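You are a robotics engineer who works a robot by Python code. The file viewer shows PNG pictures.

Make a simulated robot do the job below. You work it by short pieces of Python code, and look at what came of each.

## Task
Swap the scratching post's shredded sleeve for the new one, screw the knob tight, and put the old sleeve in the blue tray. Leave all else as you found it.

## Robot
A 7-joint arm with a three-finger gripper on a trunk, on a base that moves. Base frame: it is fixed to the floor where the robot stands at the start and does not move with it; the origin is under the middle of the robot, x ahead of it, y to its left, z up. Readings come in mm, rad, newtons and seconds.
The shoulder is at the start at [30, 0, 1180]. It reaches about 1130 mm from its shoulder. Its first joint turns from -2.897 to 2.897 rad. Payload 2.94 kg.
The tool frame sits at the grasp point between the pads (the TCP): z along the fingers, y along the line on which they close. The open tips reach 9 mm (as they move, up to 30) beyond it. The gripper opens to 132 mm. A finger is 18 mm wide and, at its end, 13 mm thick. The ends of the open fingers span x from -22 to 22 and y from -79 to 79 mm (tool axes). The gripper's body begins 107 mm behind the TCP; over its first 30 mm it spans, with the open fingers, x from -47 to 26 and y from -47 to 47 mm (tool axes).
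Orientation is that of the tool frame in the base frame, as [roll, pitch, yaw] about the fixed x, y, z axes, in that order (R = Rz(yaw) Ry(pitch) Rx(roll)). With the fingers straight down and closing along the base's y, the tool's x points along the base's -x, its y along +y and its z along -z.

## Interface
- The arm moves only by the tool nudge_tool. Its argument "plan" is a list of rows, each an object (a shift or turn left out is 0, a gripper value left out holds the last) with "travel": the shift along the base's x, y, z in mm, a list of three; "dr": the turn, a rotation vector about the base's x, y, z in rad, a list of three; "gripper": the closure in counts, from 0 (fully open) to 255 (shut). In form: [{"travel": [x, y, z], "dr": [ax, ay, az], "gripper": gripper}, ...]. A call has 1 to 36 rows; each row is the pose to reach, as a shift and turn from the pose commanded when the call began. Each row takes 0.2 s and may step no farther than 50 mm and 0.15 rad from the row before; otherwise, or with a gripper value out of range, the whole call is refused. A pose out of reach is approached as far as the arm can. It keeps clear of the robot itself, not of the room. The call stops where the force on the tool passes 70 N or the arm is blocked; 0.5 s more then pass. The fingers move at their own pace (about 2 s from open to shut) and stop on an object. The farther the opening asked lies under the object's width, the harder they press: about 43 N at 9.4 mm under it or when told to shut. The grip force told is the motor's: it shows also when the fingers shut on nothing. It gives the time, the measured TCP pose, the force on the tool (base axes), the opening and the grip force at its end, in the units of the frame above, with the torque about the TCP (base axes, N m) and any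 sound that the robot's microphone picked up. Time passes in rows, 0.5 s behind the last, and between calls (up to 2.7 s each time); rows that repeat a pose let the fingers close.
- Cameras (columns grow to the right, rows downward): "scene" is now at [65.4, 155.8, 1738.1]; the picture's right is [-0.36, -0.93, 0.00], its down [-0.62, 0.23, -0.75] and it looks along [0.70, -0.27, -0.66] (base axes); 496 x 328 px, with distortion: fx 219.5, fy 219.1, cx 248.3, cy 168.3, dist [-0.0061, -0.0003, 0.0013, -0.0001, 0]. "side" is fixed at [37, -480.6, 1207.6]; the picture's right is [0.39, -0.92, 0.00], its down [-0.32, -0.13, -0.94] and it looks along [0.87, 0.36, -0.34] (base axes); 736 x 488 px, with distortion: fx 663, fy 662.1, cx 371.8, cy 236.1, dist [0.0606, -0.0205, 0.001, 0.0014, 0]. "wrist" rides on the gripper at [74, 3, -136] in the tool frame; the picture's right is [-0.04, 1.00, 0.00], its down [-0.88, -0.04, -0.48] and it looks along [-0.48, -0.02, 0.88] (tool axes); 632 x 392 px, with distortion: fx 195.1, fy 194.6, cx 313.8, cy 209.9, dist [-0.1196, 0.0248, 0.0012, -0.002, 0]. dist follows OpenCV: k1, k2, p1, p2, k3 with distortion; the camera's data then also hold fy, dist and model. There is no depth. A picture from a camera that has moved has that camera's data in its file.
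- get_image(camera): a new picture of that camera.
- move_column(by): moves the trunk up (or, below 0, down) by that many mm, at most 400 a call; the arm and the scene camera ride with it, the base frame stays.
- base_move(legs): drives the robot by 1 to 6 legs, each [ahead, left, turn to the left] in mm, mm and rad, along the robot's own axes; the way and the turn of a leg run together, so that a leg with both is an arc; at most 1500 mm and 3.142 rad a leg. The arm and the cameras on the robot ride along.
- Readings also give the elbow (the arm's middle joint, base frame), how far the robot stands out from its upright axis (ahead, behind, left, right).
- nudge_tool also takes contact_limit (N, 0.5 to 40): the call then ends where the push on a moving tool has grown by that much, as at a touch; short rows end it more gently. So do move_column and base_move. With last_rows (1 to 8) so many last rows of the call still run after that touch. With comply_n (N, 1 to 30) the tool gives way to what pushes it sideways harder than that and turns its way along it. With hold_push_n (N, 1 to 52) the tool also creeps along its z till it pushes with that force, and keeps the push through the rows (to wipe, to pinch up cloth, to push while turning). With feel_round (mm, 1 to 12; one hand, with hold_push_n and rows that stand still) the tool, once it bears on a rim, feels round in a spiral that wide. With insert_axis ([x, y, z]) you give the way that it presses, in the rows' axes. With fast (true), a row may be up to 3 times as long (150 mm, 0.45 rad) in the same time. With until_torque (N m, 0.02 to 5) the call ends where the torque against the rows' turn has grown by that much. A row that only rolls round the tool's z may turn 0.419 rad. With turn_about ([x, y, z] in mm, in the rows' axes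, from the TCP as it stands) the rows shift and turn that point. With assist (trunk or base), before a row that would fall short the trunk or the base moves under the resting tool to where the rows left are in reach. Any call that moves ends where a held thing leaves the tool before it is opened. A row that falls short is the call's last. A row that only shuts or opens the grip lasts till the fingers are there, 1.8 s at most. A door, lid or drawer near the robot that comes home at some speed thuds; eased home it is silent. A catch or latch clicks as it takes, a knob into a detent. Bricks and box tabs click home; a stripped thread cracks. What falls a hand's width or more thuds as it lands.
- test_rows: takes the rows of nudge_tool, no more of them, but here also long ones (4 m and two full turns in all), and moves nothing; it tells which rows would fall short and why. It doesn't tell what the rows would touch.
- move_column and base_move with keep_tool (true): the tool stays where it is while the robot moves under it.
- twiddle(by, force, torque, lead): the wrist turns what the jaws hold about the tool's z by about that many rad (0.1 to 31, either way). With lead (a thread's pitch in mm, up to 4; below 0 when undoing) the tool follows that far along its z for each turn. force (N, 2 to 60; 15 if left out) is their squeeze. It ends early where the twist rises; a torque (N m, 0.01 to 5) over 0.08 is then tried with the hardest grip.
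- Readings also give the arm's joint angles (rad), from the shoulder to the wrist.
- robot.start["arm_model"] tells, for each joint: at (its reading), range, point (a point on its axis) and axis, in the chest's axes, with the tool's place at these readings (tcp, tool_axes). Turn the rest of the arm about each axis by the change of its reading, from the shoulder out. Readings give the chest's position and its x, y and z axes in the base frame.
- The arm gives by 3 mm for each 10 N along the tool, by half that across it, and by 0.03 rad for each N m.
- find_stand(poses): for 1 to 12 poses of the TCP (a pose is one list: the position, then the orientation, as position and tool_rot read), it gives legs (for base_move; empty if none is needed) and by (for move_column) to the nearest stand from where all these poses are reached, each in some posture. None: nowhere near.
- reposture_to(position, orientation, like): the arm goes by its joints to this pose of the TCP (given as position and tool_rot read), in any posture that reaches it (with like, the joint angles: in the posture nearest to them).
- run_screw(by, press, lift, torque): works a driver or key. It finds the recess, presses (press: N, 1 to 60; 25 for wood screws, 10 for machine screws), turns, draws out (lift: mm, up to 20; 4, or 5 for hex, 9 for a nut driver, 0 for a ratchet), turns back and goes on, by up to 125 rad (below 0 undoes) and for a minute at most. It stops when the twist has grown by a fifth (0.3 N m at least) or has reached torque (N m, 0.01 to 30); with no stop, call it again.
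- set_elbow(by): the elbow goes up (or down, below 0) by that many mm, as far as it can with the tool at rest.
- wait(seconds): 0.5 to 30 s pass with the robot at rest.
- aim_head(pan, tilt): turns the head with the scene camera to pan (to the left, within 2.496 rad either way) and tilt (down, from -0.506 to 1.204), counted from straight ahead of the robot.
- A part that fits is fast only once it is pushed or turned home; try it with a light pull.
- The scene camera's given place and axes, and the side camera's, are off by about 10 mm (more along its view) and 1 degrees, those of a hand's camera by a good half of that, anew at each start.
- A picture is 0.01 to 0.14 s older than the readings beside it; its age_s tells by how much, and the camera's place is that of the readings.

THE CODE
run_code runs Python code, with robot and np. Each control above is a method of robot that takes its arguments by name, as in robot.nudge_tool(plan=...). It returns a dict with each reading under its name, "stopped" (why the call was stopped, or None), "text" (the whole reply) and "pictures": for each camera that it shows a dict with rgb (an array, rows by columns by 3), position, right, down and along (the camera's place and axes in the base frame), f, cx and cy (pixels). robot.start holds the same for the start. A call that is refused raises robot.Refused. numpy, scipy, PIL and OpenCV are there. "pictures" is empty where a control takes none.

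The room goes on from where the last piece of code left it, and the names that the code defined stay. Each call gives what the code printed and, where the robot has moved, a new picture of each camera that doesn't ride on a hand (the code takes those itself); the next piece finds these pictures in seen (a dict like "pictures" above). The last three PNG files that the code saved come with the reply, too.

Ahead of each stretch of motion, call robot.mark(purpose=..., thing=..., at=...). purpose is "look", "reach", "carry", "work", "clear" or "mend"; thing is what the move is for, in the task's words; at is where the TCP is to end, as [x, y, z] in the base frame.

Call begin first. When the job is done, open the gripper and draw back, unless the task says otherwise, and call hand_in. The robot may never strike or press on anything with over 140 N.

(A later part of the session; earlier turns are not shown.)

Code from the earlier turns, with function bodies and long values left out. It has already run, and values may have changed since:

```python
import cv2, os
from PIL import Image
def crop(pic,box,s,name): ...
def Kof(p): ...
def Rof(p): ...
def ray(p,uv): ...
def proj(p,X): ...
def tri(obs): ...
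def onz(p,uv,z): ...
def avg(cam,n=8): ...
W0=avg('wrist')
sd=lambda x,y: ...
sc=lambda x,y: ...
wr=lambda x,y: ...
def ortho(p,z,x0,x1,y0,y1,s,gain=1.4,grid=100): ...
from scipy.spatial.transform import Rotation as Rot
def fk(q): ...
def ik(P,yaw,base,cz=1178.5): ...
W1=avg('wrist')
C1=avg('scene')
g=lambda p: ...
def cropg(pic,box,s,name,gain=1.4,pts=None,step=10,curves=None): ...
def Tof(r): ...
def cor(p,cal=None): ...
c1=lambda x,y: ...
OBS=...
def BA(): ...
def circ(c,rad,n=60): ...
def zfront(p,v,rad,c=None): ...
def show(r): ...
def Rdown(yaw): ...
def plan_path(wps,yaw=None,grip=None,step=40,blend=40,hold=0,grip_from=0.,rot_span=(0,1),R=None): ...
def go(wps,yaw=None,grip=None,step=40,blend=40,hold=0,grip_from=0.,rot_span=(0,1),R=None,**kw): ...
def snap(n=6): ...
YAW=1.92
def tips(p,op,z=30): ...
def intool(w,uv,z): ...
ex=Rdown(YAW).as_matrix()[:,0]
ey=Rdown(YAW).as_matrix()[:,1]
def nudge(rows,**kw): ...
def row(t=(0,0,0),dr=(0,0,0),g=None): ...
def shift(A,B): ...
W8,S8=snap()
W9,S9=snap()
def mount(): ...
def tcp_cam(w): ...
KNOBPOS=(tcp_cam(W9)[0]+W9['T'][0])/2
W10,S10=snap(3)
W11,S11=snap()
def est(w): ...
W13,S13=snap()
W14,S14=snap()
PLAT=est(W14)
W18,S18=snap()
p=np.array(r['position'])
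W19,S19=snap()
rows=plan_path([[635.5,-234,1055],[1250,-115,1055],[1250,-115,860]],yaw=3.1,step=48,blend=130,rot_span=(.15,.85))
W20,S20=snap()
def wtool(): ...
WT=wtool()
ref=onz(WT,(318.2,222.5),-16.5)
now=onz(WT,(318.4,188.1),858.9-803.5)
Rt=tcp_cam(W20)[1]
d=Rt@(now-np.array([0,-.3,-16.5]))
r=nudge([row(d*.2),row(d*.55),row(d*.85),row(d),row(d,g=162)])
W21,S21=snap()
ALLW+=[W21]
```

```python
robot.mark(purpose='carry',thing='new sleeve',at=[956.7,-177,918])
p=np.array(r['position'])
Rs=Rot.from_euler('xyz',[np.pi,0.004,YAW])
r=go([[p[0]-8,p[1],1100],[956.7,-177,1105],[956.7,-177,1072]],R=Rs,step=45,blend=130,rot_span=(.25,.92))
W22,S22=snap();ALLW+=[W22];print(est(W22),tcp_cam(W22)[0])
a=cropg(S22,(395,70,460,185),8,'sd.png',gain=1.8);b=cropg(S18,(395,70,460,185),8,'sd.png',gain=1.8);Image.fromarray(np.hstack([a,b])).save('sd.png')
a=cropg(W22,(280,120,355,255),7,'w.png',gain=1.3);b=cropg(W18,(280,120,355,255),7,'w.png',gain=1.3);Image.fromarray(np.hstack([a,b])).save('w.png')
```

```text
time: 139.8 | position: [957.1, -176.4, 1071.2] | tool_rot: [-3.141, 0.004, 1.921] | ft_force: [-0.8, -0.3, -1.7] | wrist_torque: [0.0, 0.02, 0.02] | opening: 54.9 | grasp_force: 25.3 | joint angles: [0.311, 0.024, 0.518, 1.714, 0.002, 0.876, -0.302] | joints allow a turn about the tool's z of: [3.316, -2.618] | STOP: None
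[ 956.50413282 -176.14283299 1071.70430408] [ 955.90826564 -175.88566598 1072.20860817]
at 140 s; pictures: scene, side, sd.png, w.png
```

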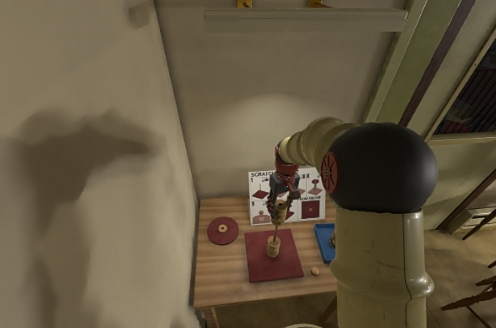

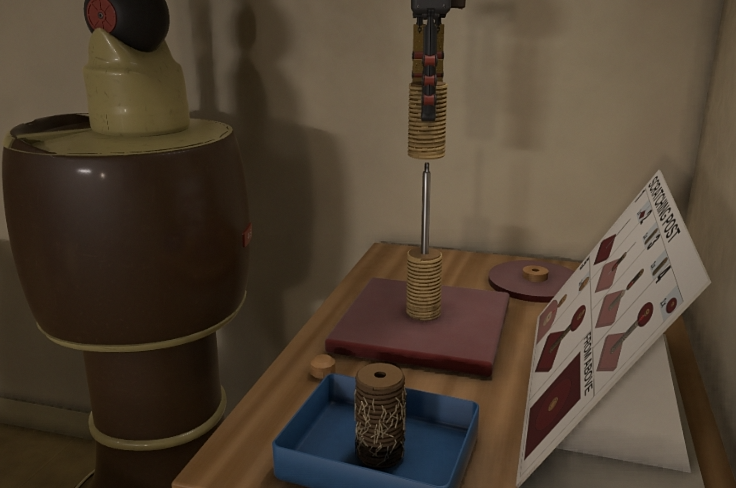

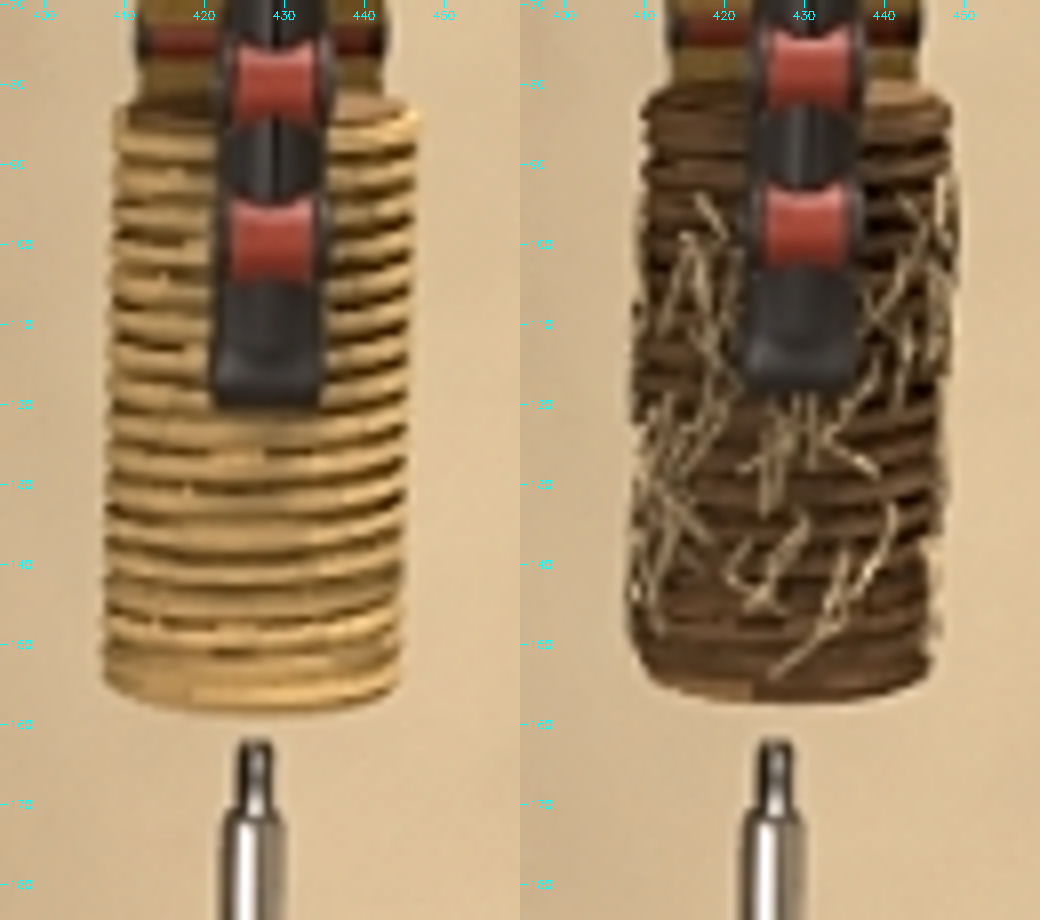

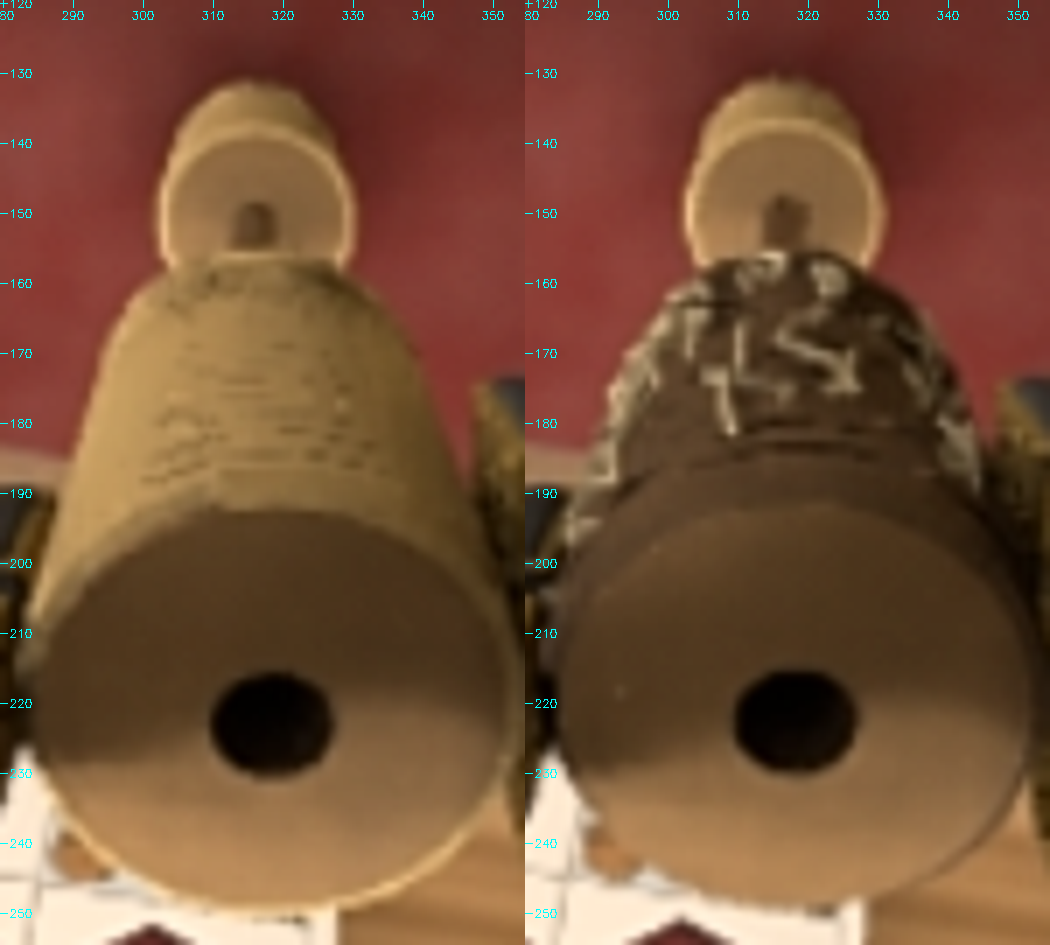

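```python
print(onz(WT,(316.0,151),1071.7-829),onz(WT,(316.7,150),1074.5-829),onz(WT,(318.4,222.8),-16.5))
c=-0.8*ex-0.5*ey
r=nudge([row(c+[0,0,-z]) for z in [2,5,8,11,14,17,19,21,23,25,28,33,40]],contact_limit=4)
W23,S23=snap();ALLW+=[W23];print(est(W23));shift(S11,S23)
a=cropg(S23,(395,90,460,205),8,'sd.png',gain=1.8)
```

```text
[  0.9  -0.2 242.7] [  2.3   1.2 245.5] [  0.    0.6 -16.5]
time: 142.9 | position: [956.7, -177.3, 1031.4] | tool_rot: [3.141, 0.002, 1.921] | ft_force: [0.0, 0.1, -1.2] | wrist_torque: [0.03, -0.02, 0.01] | opening: 54.9 | grasp_force: 25.9 | joint angles: [0.314, 0.065, 0.557, 1.716, 0.005, 0.798, -0.307] | joints allow a turn about the tool's z of: [3.316, -2.618] | STOP: None
[ 956.52843195 -177.73992156 1031.3875336 ]
{'bNL': array([-0.01, -0.03]), 'bNR': array([-0.18, -0.23]), 'bFR': None, 'plat': None}
at 143 s; pictures: scene, side, sd.png
```

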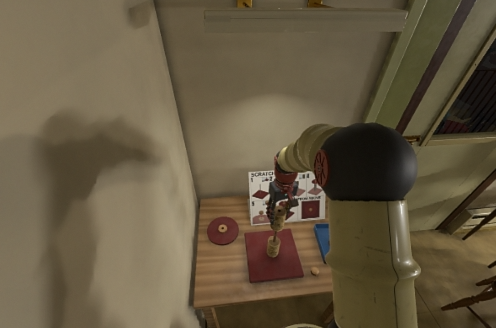

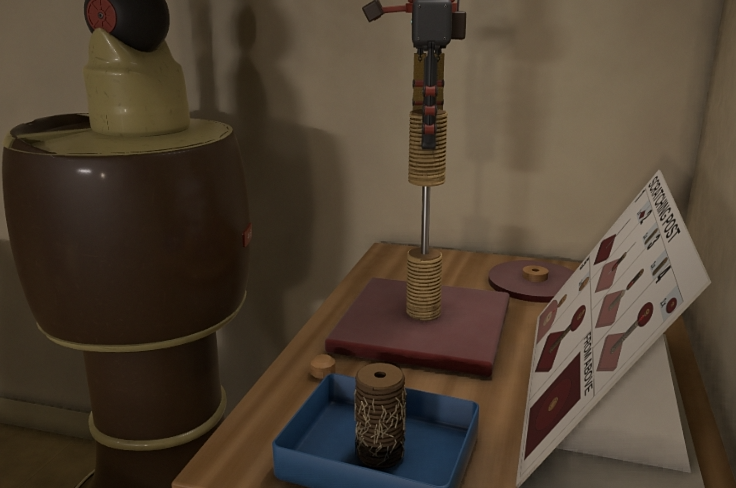

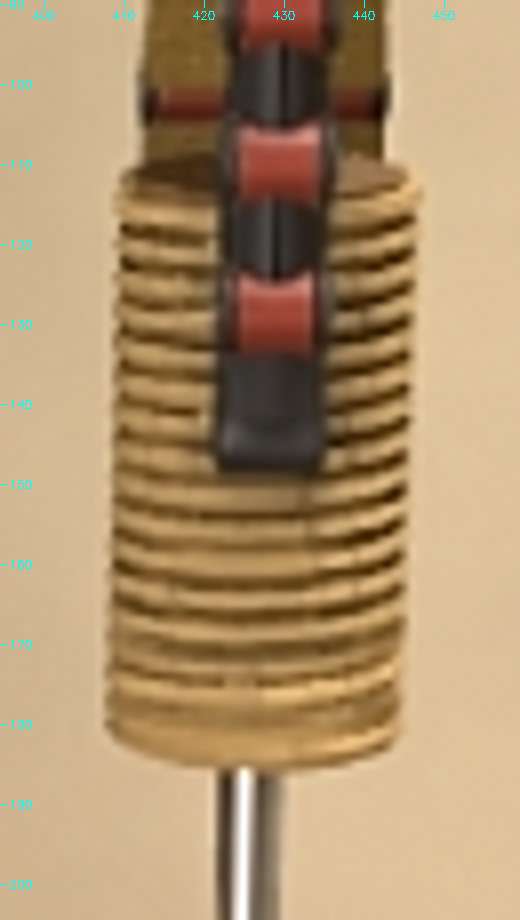

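```python
r=nudge([row(.3*ex+[0,0,-z]) for z in [10,25,40,55,70,85,100,106,109,111,112.5,114,115.5,117,118.5]],contact_limit=6)
W24,S24=snap();ALLW+=[W24];print(est(W24));shift(S11,S24)
_=cropg(S24,(375,160,475,280),8,'sd.png',gain=1.8)
_=cropg(W24,(250,160,390,290),7,'w.png',gain=1.5)
```

```text
time: 149.2 | position: [956.1, -178.4, 917.1] | tool_rot: [-3.14, 0.004, 1.921] | ft_force: [0.5, -0.5, -0.7] | wrist_torque: [-0.02, -0.01, 0.01] | opening: 54.9 | grasp_force: 25.0 | joint angles: [0.312, 0.202, 0.665, 1.691, 0.003, 0.574, -0.305] | joints allow a turn about the tool's z of: [3.316, -2.618] | stopped in row 15: the force on the tool changed by as much as was asked; the commanded pose now lies on the row's line, as far along as the tool got | STOP: stopped in row 15: the force on the tool changed by as much as was asked; the commanded pose now lies on the row's line, as far along as the tool got
[ 956.6499164  -178.12348598  917.62721196]
{'bNL': array([-0.05,  0.02]), 'bNR': array([-0.18, -0.25]), 'bFR': None, 'plat': None}
at 149 s; pictures: scene, side, sd.png, w.png
```

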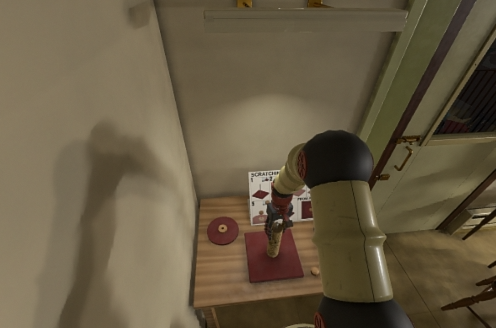

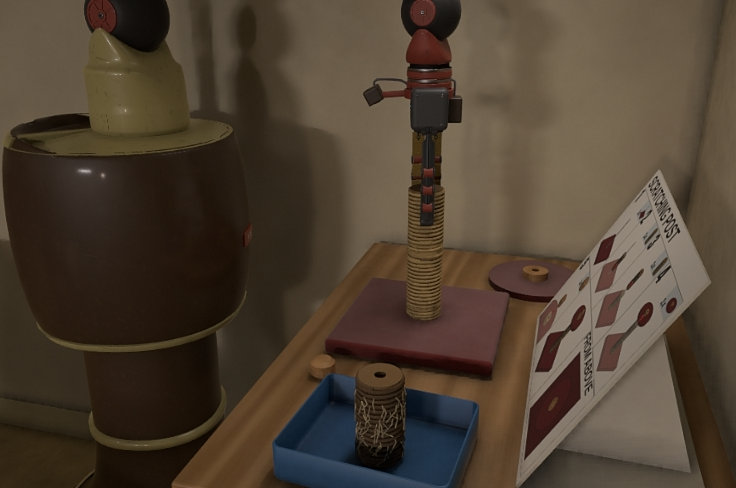

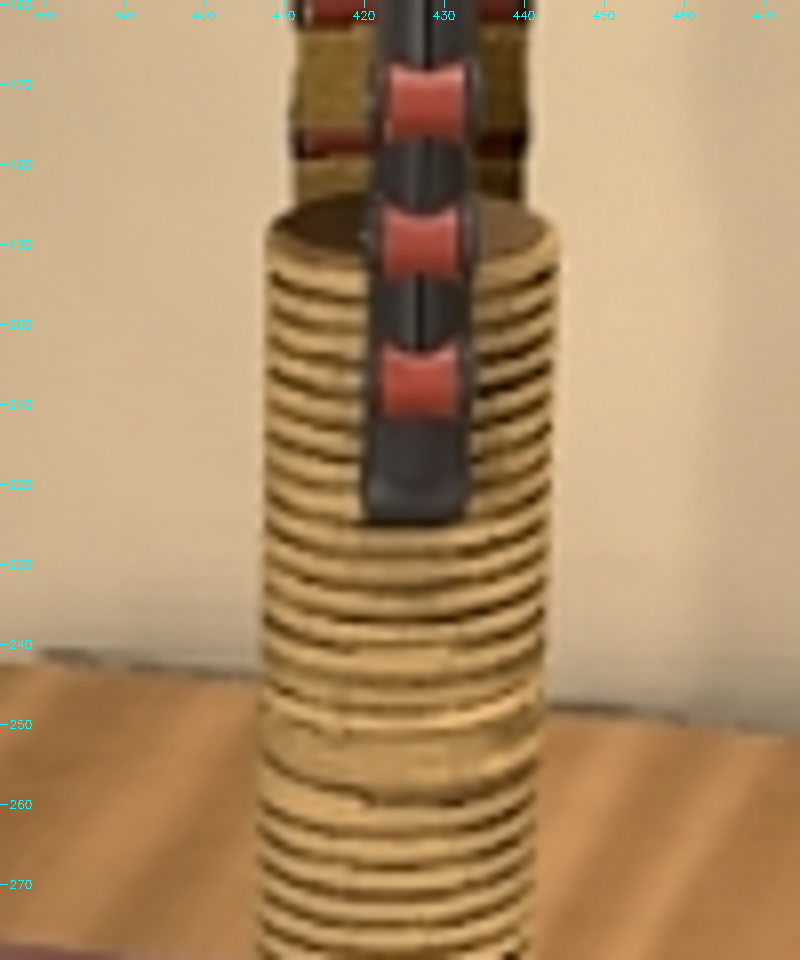

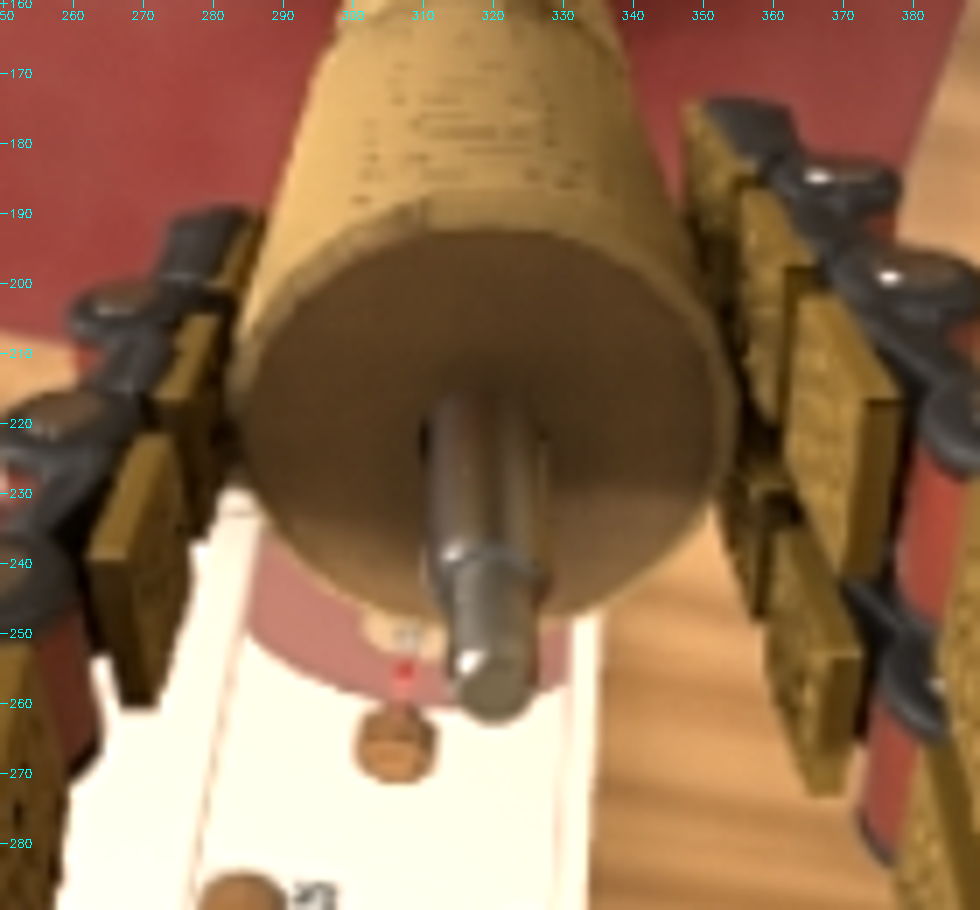

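```python
robot.mark(purpose='clear',thing='new sleeve',at=[957,-177,1030])
r=nudge([row(g=120)])
robot.mark(purpose='reach',thing="scratching post's platform",at=[1209,-310,744])
r=go([[956.7,-177.5,1075],[PLAT[0],PLAT[1],1040],[PLAT[0],PLAT[1],770]],yaw=YAW,step=45,blend=70)
W25,S25=snap();ALLW+=[W25];print(est(W25),PLAT)
_=cropg(W25,(255,140,385,250),8,'w.png',gain=1.3)
def hole(w,c,rad=12,frac=.5):
    G=g(w);u0,v0=int(c[0]),int(c[1]);P=G[v0-rad:v0+rad+1,u0-rad:u0+rad+1];P=cv2.resize(P,None,fx=8,fy=8,interpolation=cv2.INTER_CUBIC)
    bg=np.median(np.r_[P[0],P[-1],P[:,0],P[:,-1]]);m=(P<P.min()+(bg-P.min())*frac).astype(np.uint8)
    n,l,st,ce=cv2.connectedComponentsWithStats(m);i=1+np.argmax(st[1:,4]);return (ce[i]+.5)/8-.5+[u0-rad,v0-rad],np.sqrt(st[i,4]/np.pi)/4
zz=est(W25)[2]-(PLAT[2]-19);h=hole(W25,proj(WT,[0,0,zz])[0]);print(h,onz(WT,h[0],zz),hole(W13,(317,201)),hole(W14,(317,201)))
```

```text
time: 149.9 | position: [956.8, -178.0, 916.2] | tool_rot: [-3.14, 0.002, 1.921] | ft_force: [1.1, 0.0, -0.2] | mean force: [0.39, -0.32, 0.27] | wrist_torque: [0.0, 0.01, 0.01] | opening: 69.1 | grasp_force: 0.1 | joint angles: [0.312, 0.206, 0.667, 1.689, 0.003, 0.574, -0.305] | joints allow a turn about the tool's z of: [3.316, -2.618] | STOP: None
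time: 154.3 | position: [1208.2, -310.4, 770.6] | tool_rot: [-3.141, 0.0, 1.921] | ft_force: [1.2, 0.8, -0.2] | wrist_torque: [-0.01, -0.01, -0.01] | opening: 69.1 | grasp_force: 0.0 | joint angles: [-0.049, 0.846, 0.511, 1.089, -0.002, 0.688, 0.058] | joints allow a turn about the tool's z of: [2.793, -2.967] | STOP: None
[1208.34745397 -310.0495107   770.30612395] [1209.04655215 -309.59787499  743.84532328]
(array([317.41287989, 191.57607028]), np.float64(11.668635473572582)) [-1.1  0.5 45.5] (array([317.45166802, 201.12171545]), np.float64(12.624332898757332)) (array([317.32147551, 201.41152416]), np.float64(13.336999035505684))
at 154 s; pictures: scene, side, w.png
```

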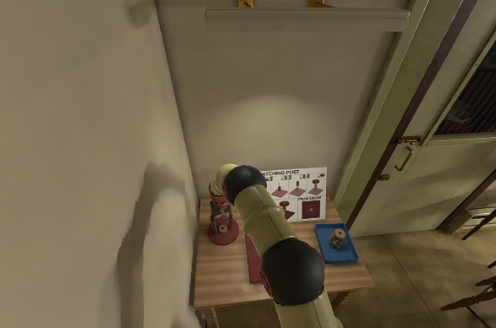

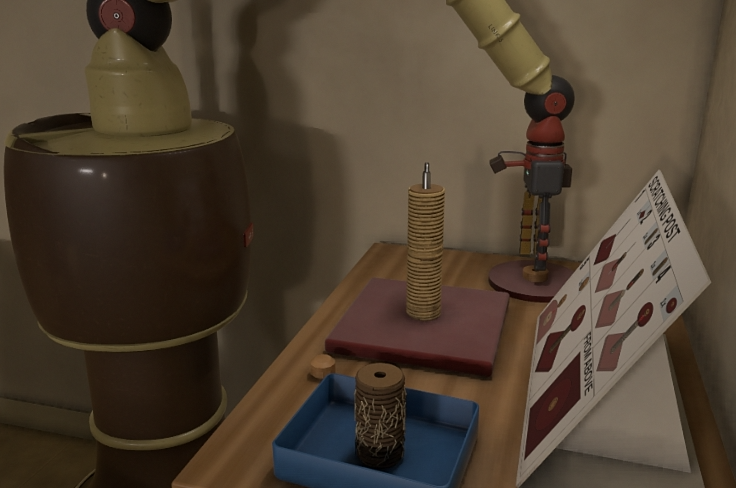

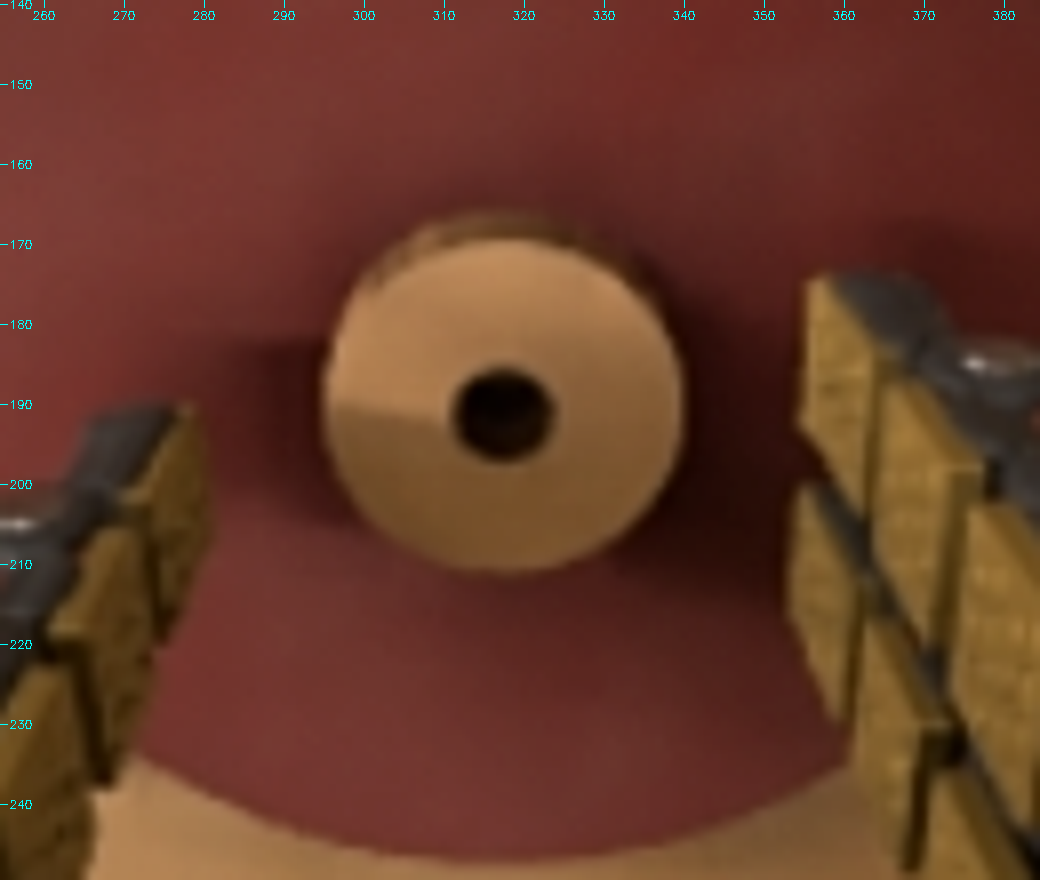

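```python
d=-1.3*ex+.2*ey+[0,0,-26.5]
r=nudge([row(d*.35),row(d*.75),row(d),row(d,g=185)])
W26,S26=snap();ALLW+=[W26];print(est(W26),hole(W26,(317,201)))
_=cropg(W26,(255,140,385,250),8,'w.png',gain=1.3)
```

```text
time: 156.5 | position: [1208.8, -309.4, 745.3] | tool_rot: [-3.138, -0.003, 1.92] | ft_force: [0.0, 0.5, 0.5] | wrist_torque: [-0.04, 0.27, -0.01] | opening: 44.4 | grasp_force: 32.6 | joint angles: [-0.049, 0.895, 0.511, 1.059, -0.003, 0.67, 0.061] | joints allow a turn about the tool's z of: [2.793, -2.967] | STOP: None
[1209.65684951 -309.49766254  745.25933364] (array([317.41086136, 202.00133193]), np.float64(13.141651632218567))
at 157 s; pictures: scene, side, w.png
```

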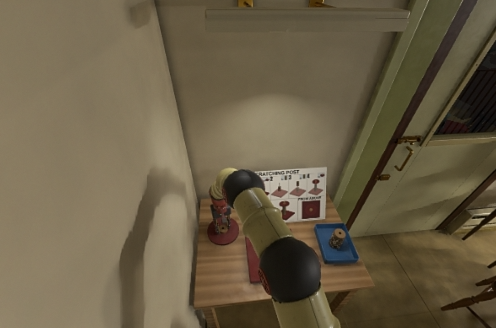

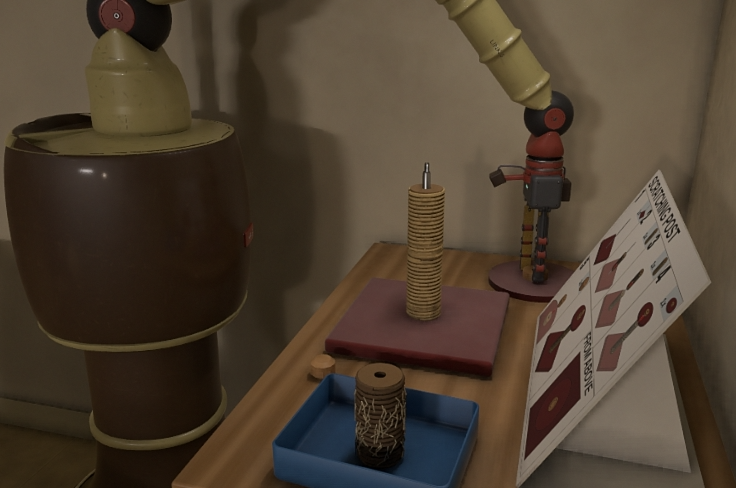

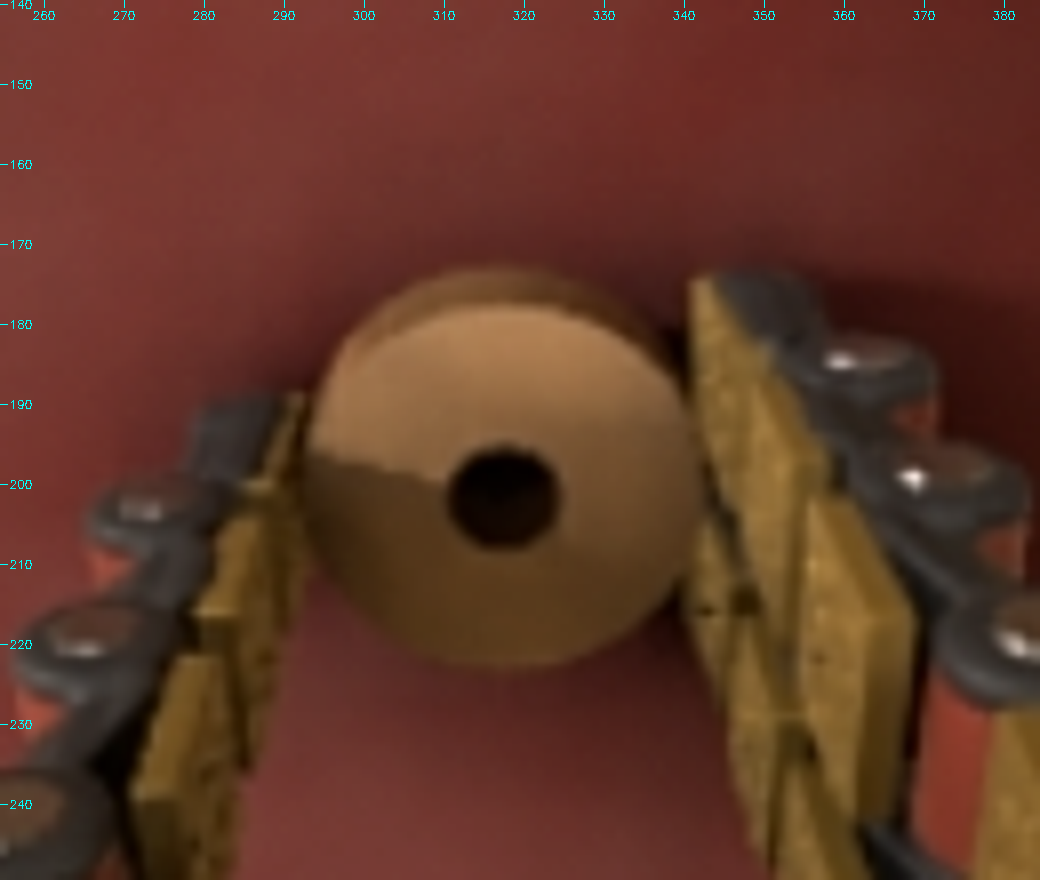

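```python
robot.mark(purpose='carry',thing="scratching post's platform",at=[957,-177,980])
p=np.array(r['position'])
r=go([[p[0],p[1],1060],[956.6,-176.8,1062],[956.6,-176.8,1029.5]],yaw=YAW,step=42,blend=110)
W27,S27=snap();ALLW+=[W27];print(est(W27),hole(W27,(317,201)))
a=cropg(S27,(360,120,500,195),7,'sd.png',gain=1.8);b=cropg(S13,(360,120,500,195),7,'sd.png',gain=1.8);Image.fromarray(np.vstack([a,b])).save('sd.png')
a=cropg(W27,(220,55,420,135),5,'w.png',gain=1.3);b=cropg(W13,(220,55,420,135),5,'w.png',gain=1.3);Image.fromarray(np.vstack([a,b])).save('w.png')
def ecc(A,B,box,f=None):
    a,b,c,d=box;f=f or (lambda p:((p['rgb'][...,0].astype('f4')-p['rgb'][...,1])/(p['rgb'].astype('f4').sum(2)+10)).astype('f4'))
    return cv2.findTransformECC(f(A)[b:d,a:c].copy(),f(B)[b:d,a:c].copy(),np.eye(2,3,dtype='f4'),cv2.MOTION_TRANSLATION,(3,100,1e-5),None,3)[1][:,2].round(2)
print('corner1',ecc(W13,W27,(257,63,285,92)),'corner2',ecc(W13,W27,(370,88,396,112)),'plat',ecc(W13,W27,(225,130,410,200)))
print('side plat L',ecc(S13,S27,(362,132,400,172)),'R',ecc(S13,S27,(455,132,493,172)))
```

```text
time: 160.8 | position: [955.6, -177.1, 1028.5] | tool_rot: [-3.14, -0.003, 1.92] | ft_force: [-0.2, 0.6, -2.1] | wrist_torque: [0.01, -0.02, 0.02] | opening: 44.4 | grasp_force: 32.3 | joint angles: [0.311, 0.066, 0.564, 1.712, -0.002, 0.796, -0.3] | joints allow a turn about the tool's z of: [3.316, -2.618] | STOP: None
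[ 956.04588597 -177.53225892 1029.16822306] (array([317.47114652, 201.74812722]), np.float64(12.517509395801186))
corner1 [ 0.44 -0.61] corner2 [ 0.62 -0.32] plat [-0.02  0.56]
side plat L [1.02 1.21] R [0.94 1.29]
at 161 s; pictures: scene, side, sd.png, w.png
```

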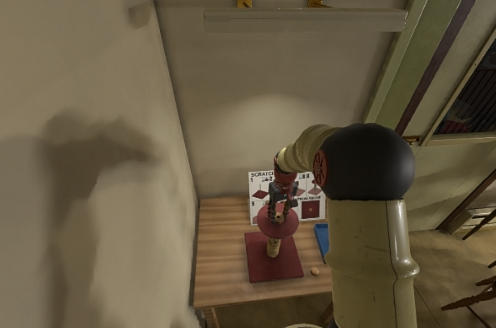

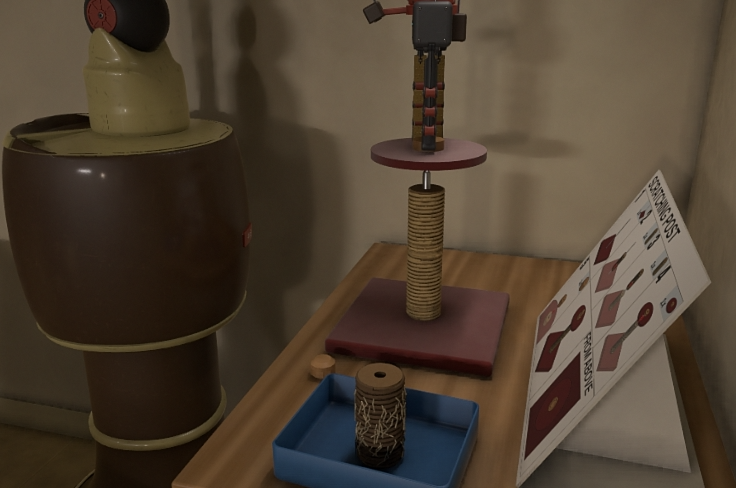

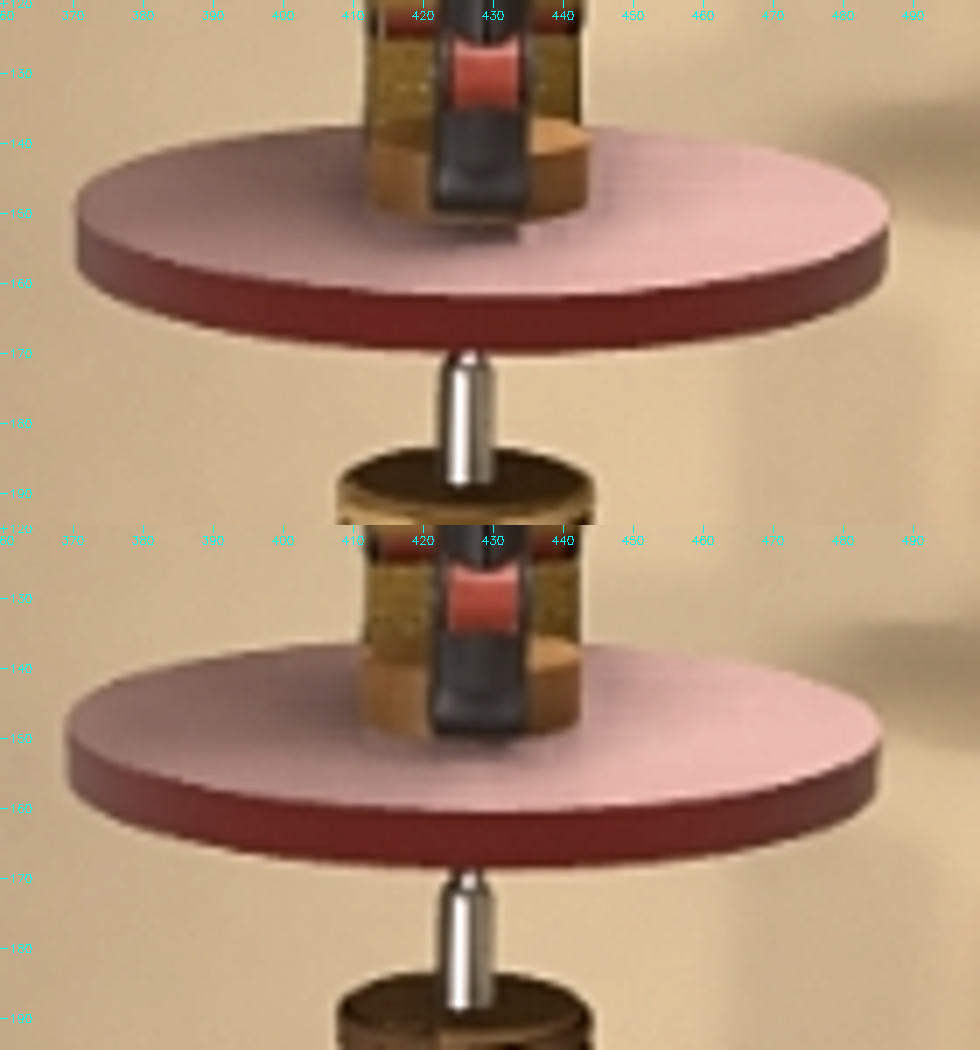

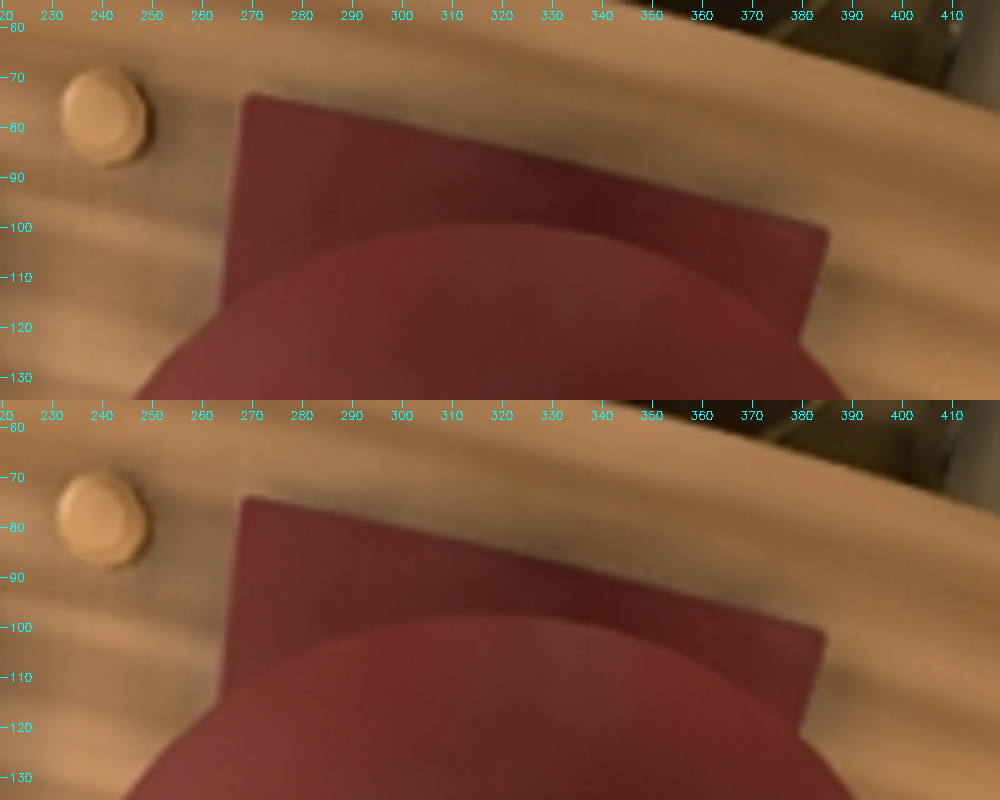

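```python
c=1.8*ex+.8*ey
r=nudge([row(c+[0,0,-z]) for z in [2,5,8,11,14,17,19,21,23,25,28,33,38,42,45,47,48.5,50,51.5,53]],contact_limit=5)
W28,S28=snap();ALLW+=[W28];print(est(W28));shift(S11,S28)
_=cropg(S28,(360,120,500,220),7,'sd.png',gain=1.8)
_=cropg(W28,(255,140,385,250),8,'w.png',gain=1.5)
```

```text
time: 165.3 | position: [958.1, -175.8, 981.4] | tool_rot: [-3.14, -0.003, 1.92] | ft_force: [-0.5, 0.4, -1.7] | wrist_torque: [0.01, 0.02, -0.01] | opening: 44.4 | grasp_force: 31.8 | joint angles: [0.309, 0.117, 0.611, 1.712, -0.002, 0.698, -0.297] | joints allow a turn about the tool's z of: [3.316, -2.618] | stopped in row 20: the force on the tool changed by as much as was asked; the commanded pose now lies on the row's line, as far along as the tool got | STOP: stopped in row 20: the force on the tool changed by as much as was asked; the commanded pose now lies on the row's line, as far along as the tool got
[ 957.35247955 -176.30758872  981.10699871]
{'bNL': array([-0.  , -0.04]), 'bNR': array([-0.17, -0.24]), 'bFR': array([-0.06,  0.27]), 'plat': array([ 0.48, -0.12])}
at 165 s; pictures: scene, side, sd.png, w.png
```

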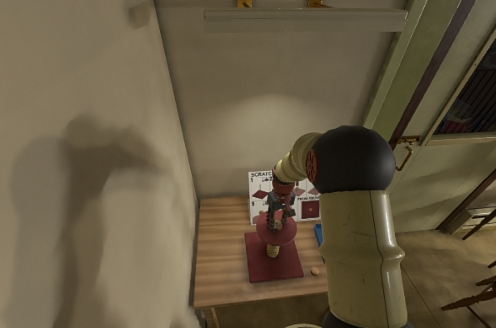

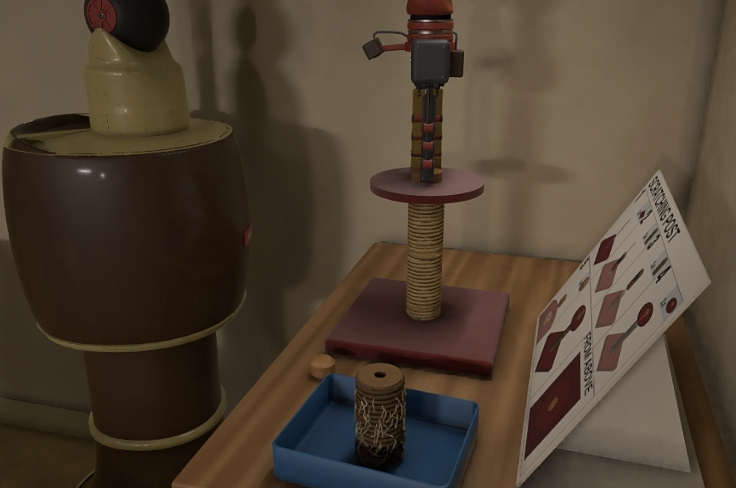

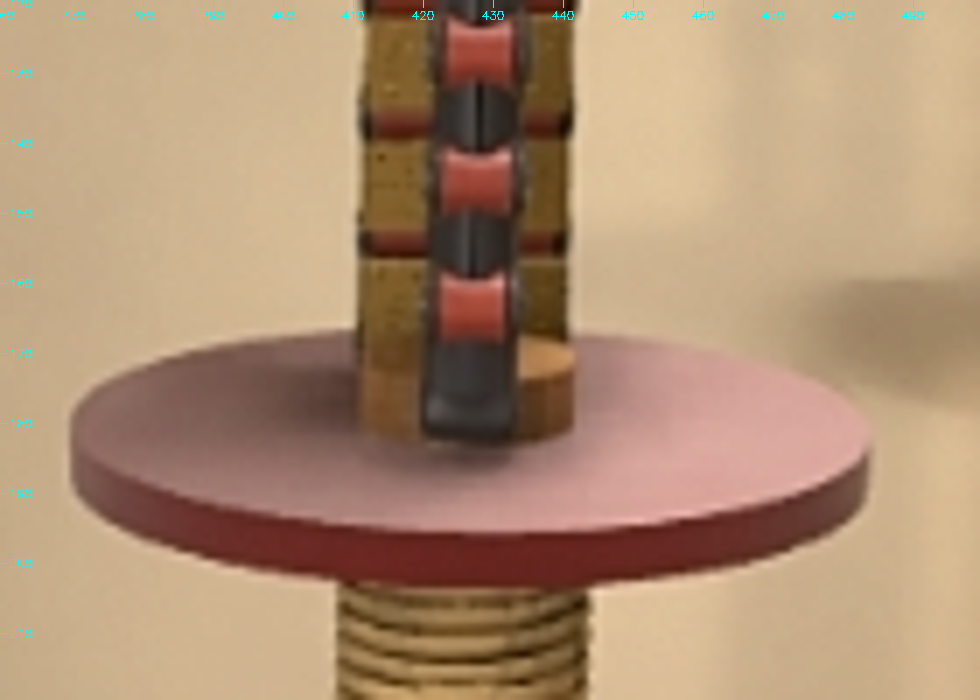

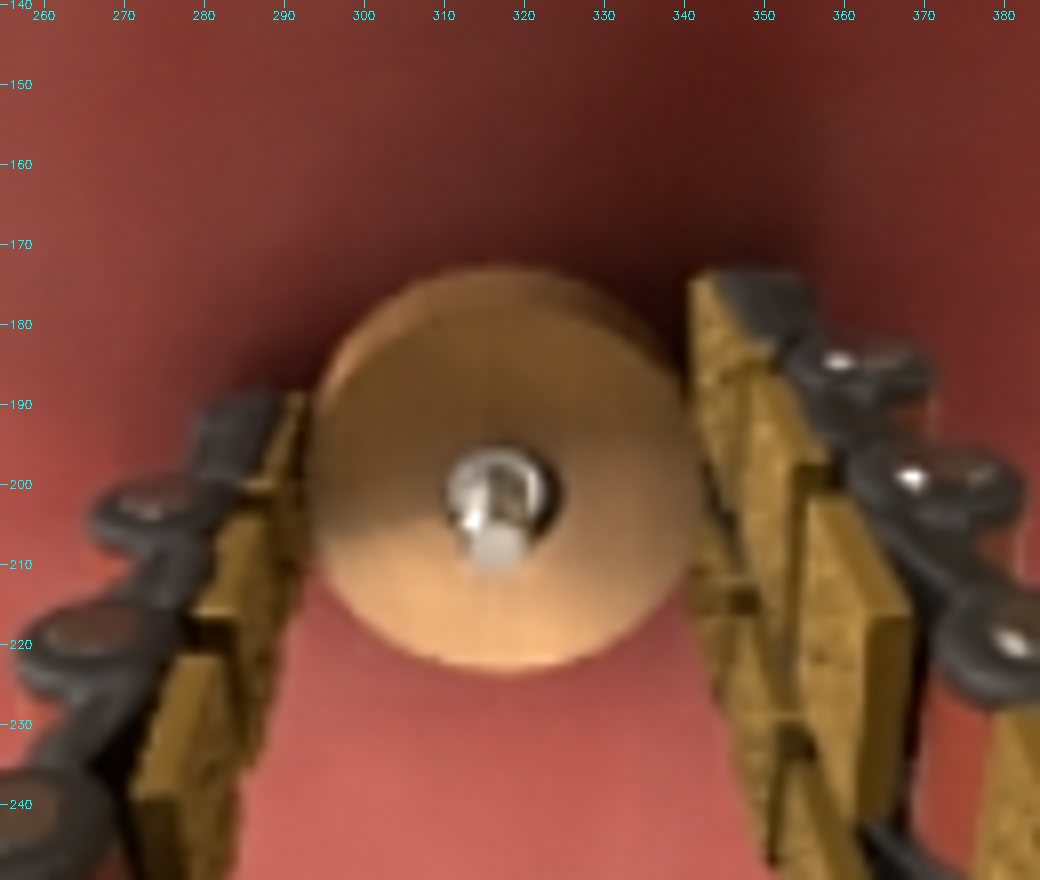

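```python
robot.mark(purpose='clear',thing="scratching post's platform",at=[957,-177,1030])
r=nudge([row(g=146)])
robot.mark(purpose='reach',thing='knob',at=[767,-92,732])
r=go([[957,-176.5,1060],[KNOBPOS[0],KNOBPOS[1],1040],[KNOBPOS[0],KNOBPOS[1],764]],yaw=YAW,step=45,blend=70)
W29,S29=snap();ALLW+=[W29];print(est(W29),KNOBPOS);shift(S11,S29)
zz=est(W29)[2]-KNOBPOS[2]
kn=lambda x,y,z:[proj(WT,circ([x,y,z+dz],rad)) for dz,rad in[(7.5,11.5),(12.3,18),(28.7,18)]]
a=cropg(W29,(280,155,355,235),8,'w.png',gain=1.5,curves=kn(0,0,zz));b=cropg(W10,(280,155,355,235),8,'w.png',gain=1.5,curves=kn(0,0,0));Image.fromarray(np.hstack([a,b])).save('w.png')
a=cropg(S29,(295,320,355,390),9,'sd.png',gain=1.8);b=cropg(S8,(295,320,355,390),9,'sd.png',gain=1.8);Image.fromarray(np.hstack([a,b])).save('sd.png')
```

```text
time: 166.2 | position: [958.3, -175.9, 980.9] | tool_rot: [3.137, 0.003, 1.922] | ft_force: [-0.2, -0.2, -0.4] | mean force: [-0.72, 0.05, -0.1] | wrist_torque: [0.03, 0.0, 0.02] | opening: 55.8 | grasp_force: 0.0 | joint angles: [0.312, 0.117, 0.611, 1.712, 0.01, 0.698, -0.311] | joints allow a turn about the tool's z of: [3.316, -2.618] | STOP: None
time: 169.5 | position: [765.0, -91.7, 763.9] | tool_rot: [-3.139, 0.0, 1.915] | ft_force: [0.5, -1.1, 0.4] | wrist_torque: [-0.02, 0.01, 0.01] | opening: 55.8 | grasp_force: 0.1 | joint angles: [0.733, 0.374, 0.853, 1.662, 0.002, 0.246, -0.719] | joints allow a turn about the tool's z of: [3.665, -2.269] | STOP: None
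[765.17129696 -91.79229845 764.03240609] [766.60380398 -92.21048357 731.48373608]
{'bNL': array([10.03,  2.86]), 'bNR': array([-0.18, -0.27]), 'bFR': array([-0.15,  1.29]), 'plat': array([-0.78, -0.01])}
at 170 s; pictures: scene, side, w.png, sd.png
```

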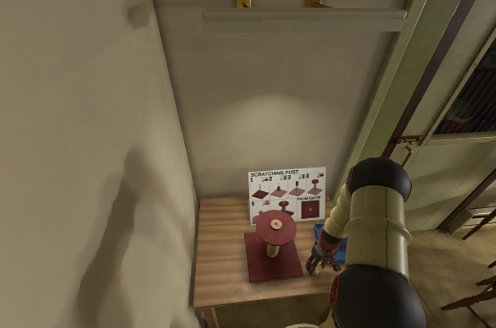

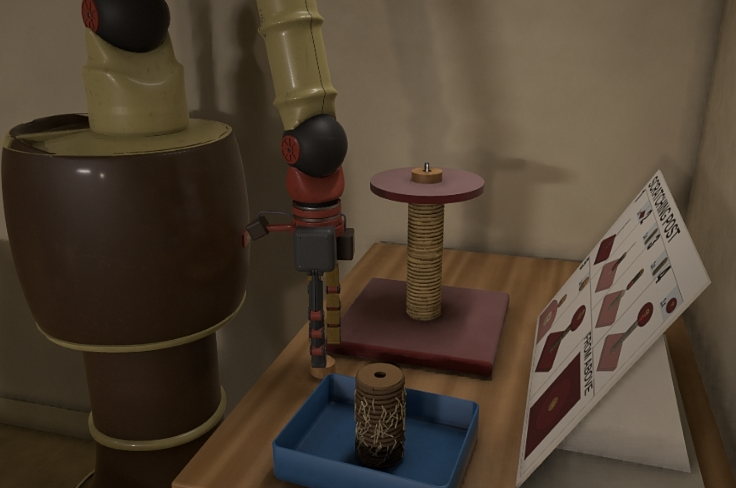

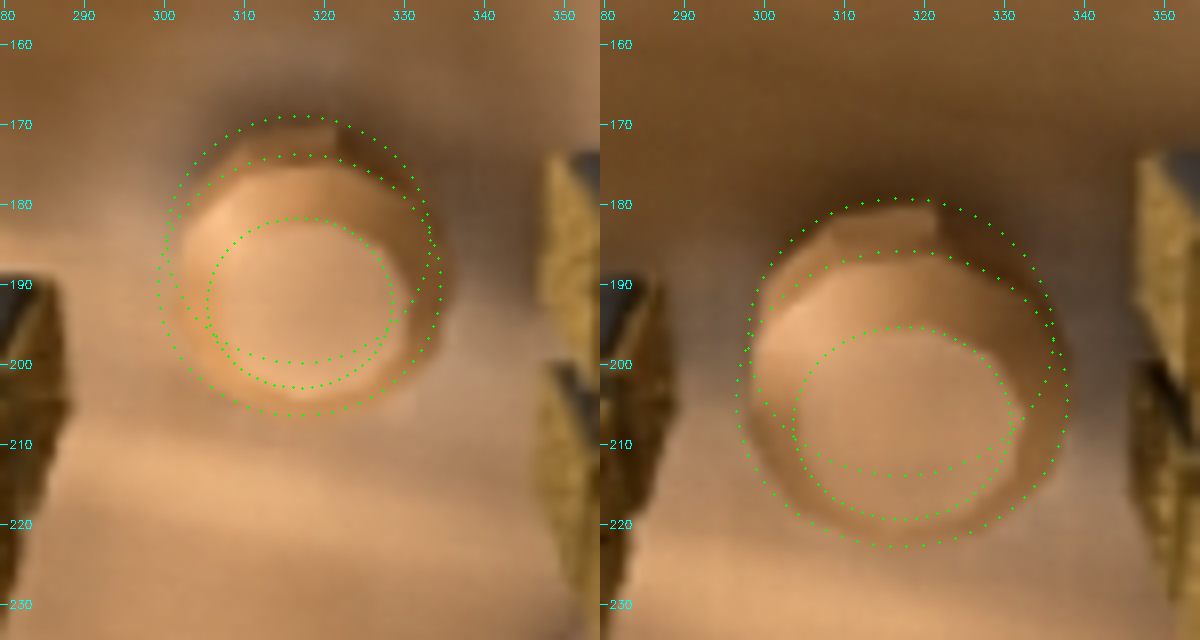

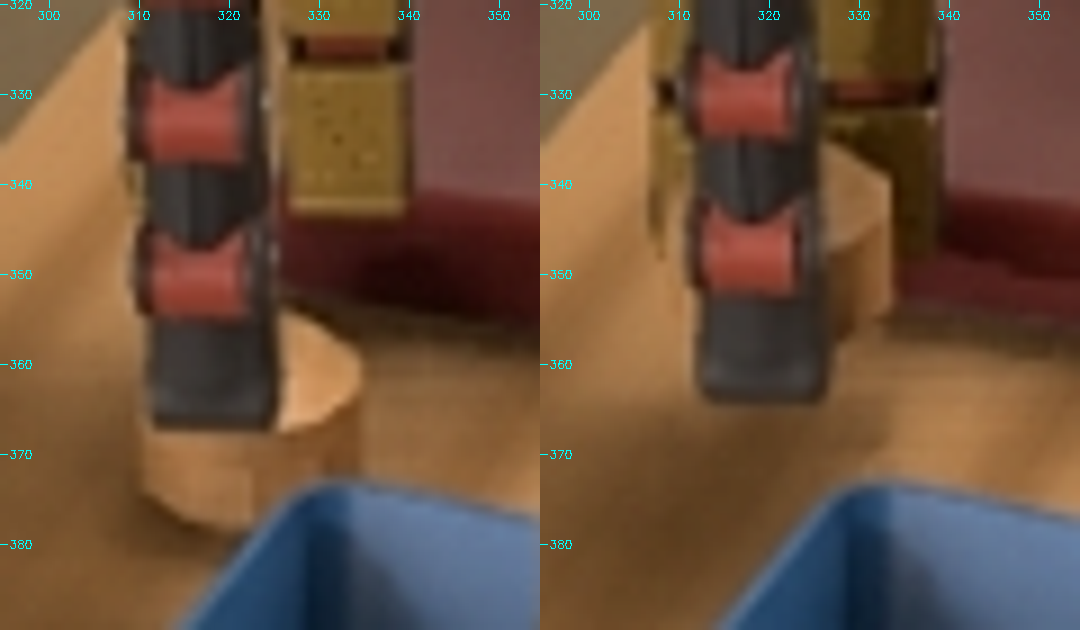

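```python
d=-.4*ex+.8*ey+[0,0,-32]
r=nudge([row(d*.35),row(d*.75),row(d),row(d,g=203)])
W30,S30=snap();ALLW+=[W30];print(est(W30))
a=cropg(W30,(280,155,355,235),8,'w.png',gain=1.5,curves=kn(0,0,0));b=cropg(W9,(280,155,355,235),8,'w.png',gain=1.5,curves=kn(0,0,0));Image.fromarray(np.hstack([a,b])).save('w.png')
a=cropg(S30,(295,320,355,390),9,'sd.png',gain=1.8);b=cropg(S9,(295,320,355,390),9,'sd.png',gain=1.8);Image.fromarray(np.hstack([a,b])).save('sd.png')
```

```text
time: 172.0 | position: [765.8, -93.4, 731.9] | tool_rot: [3.141, 0.001, 1.914] | ft_force: [0.8, 0.6, 2.1] | wrist_torque: [0.01, -0.03, 0.0] | opening: 34.8 | grasp_force: 24.4 | joint angles: [0.733, 0.445, 0.871, 1.613, 0.005, 0.211, -0.721] | joints allow a turn about the tool's z of: [3.665, -2.269] | STOP: None
[765.97726075 -93.20656691 732.36518903]
at 172 s; pictures: scene, side, w.png, sd.png
```

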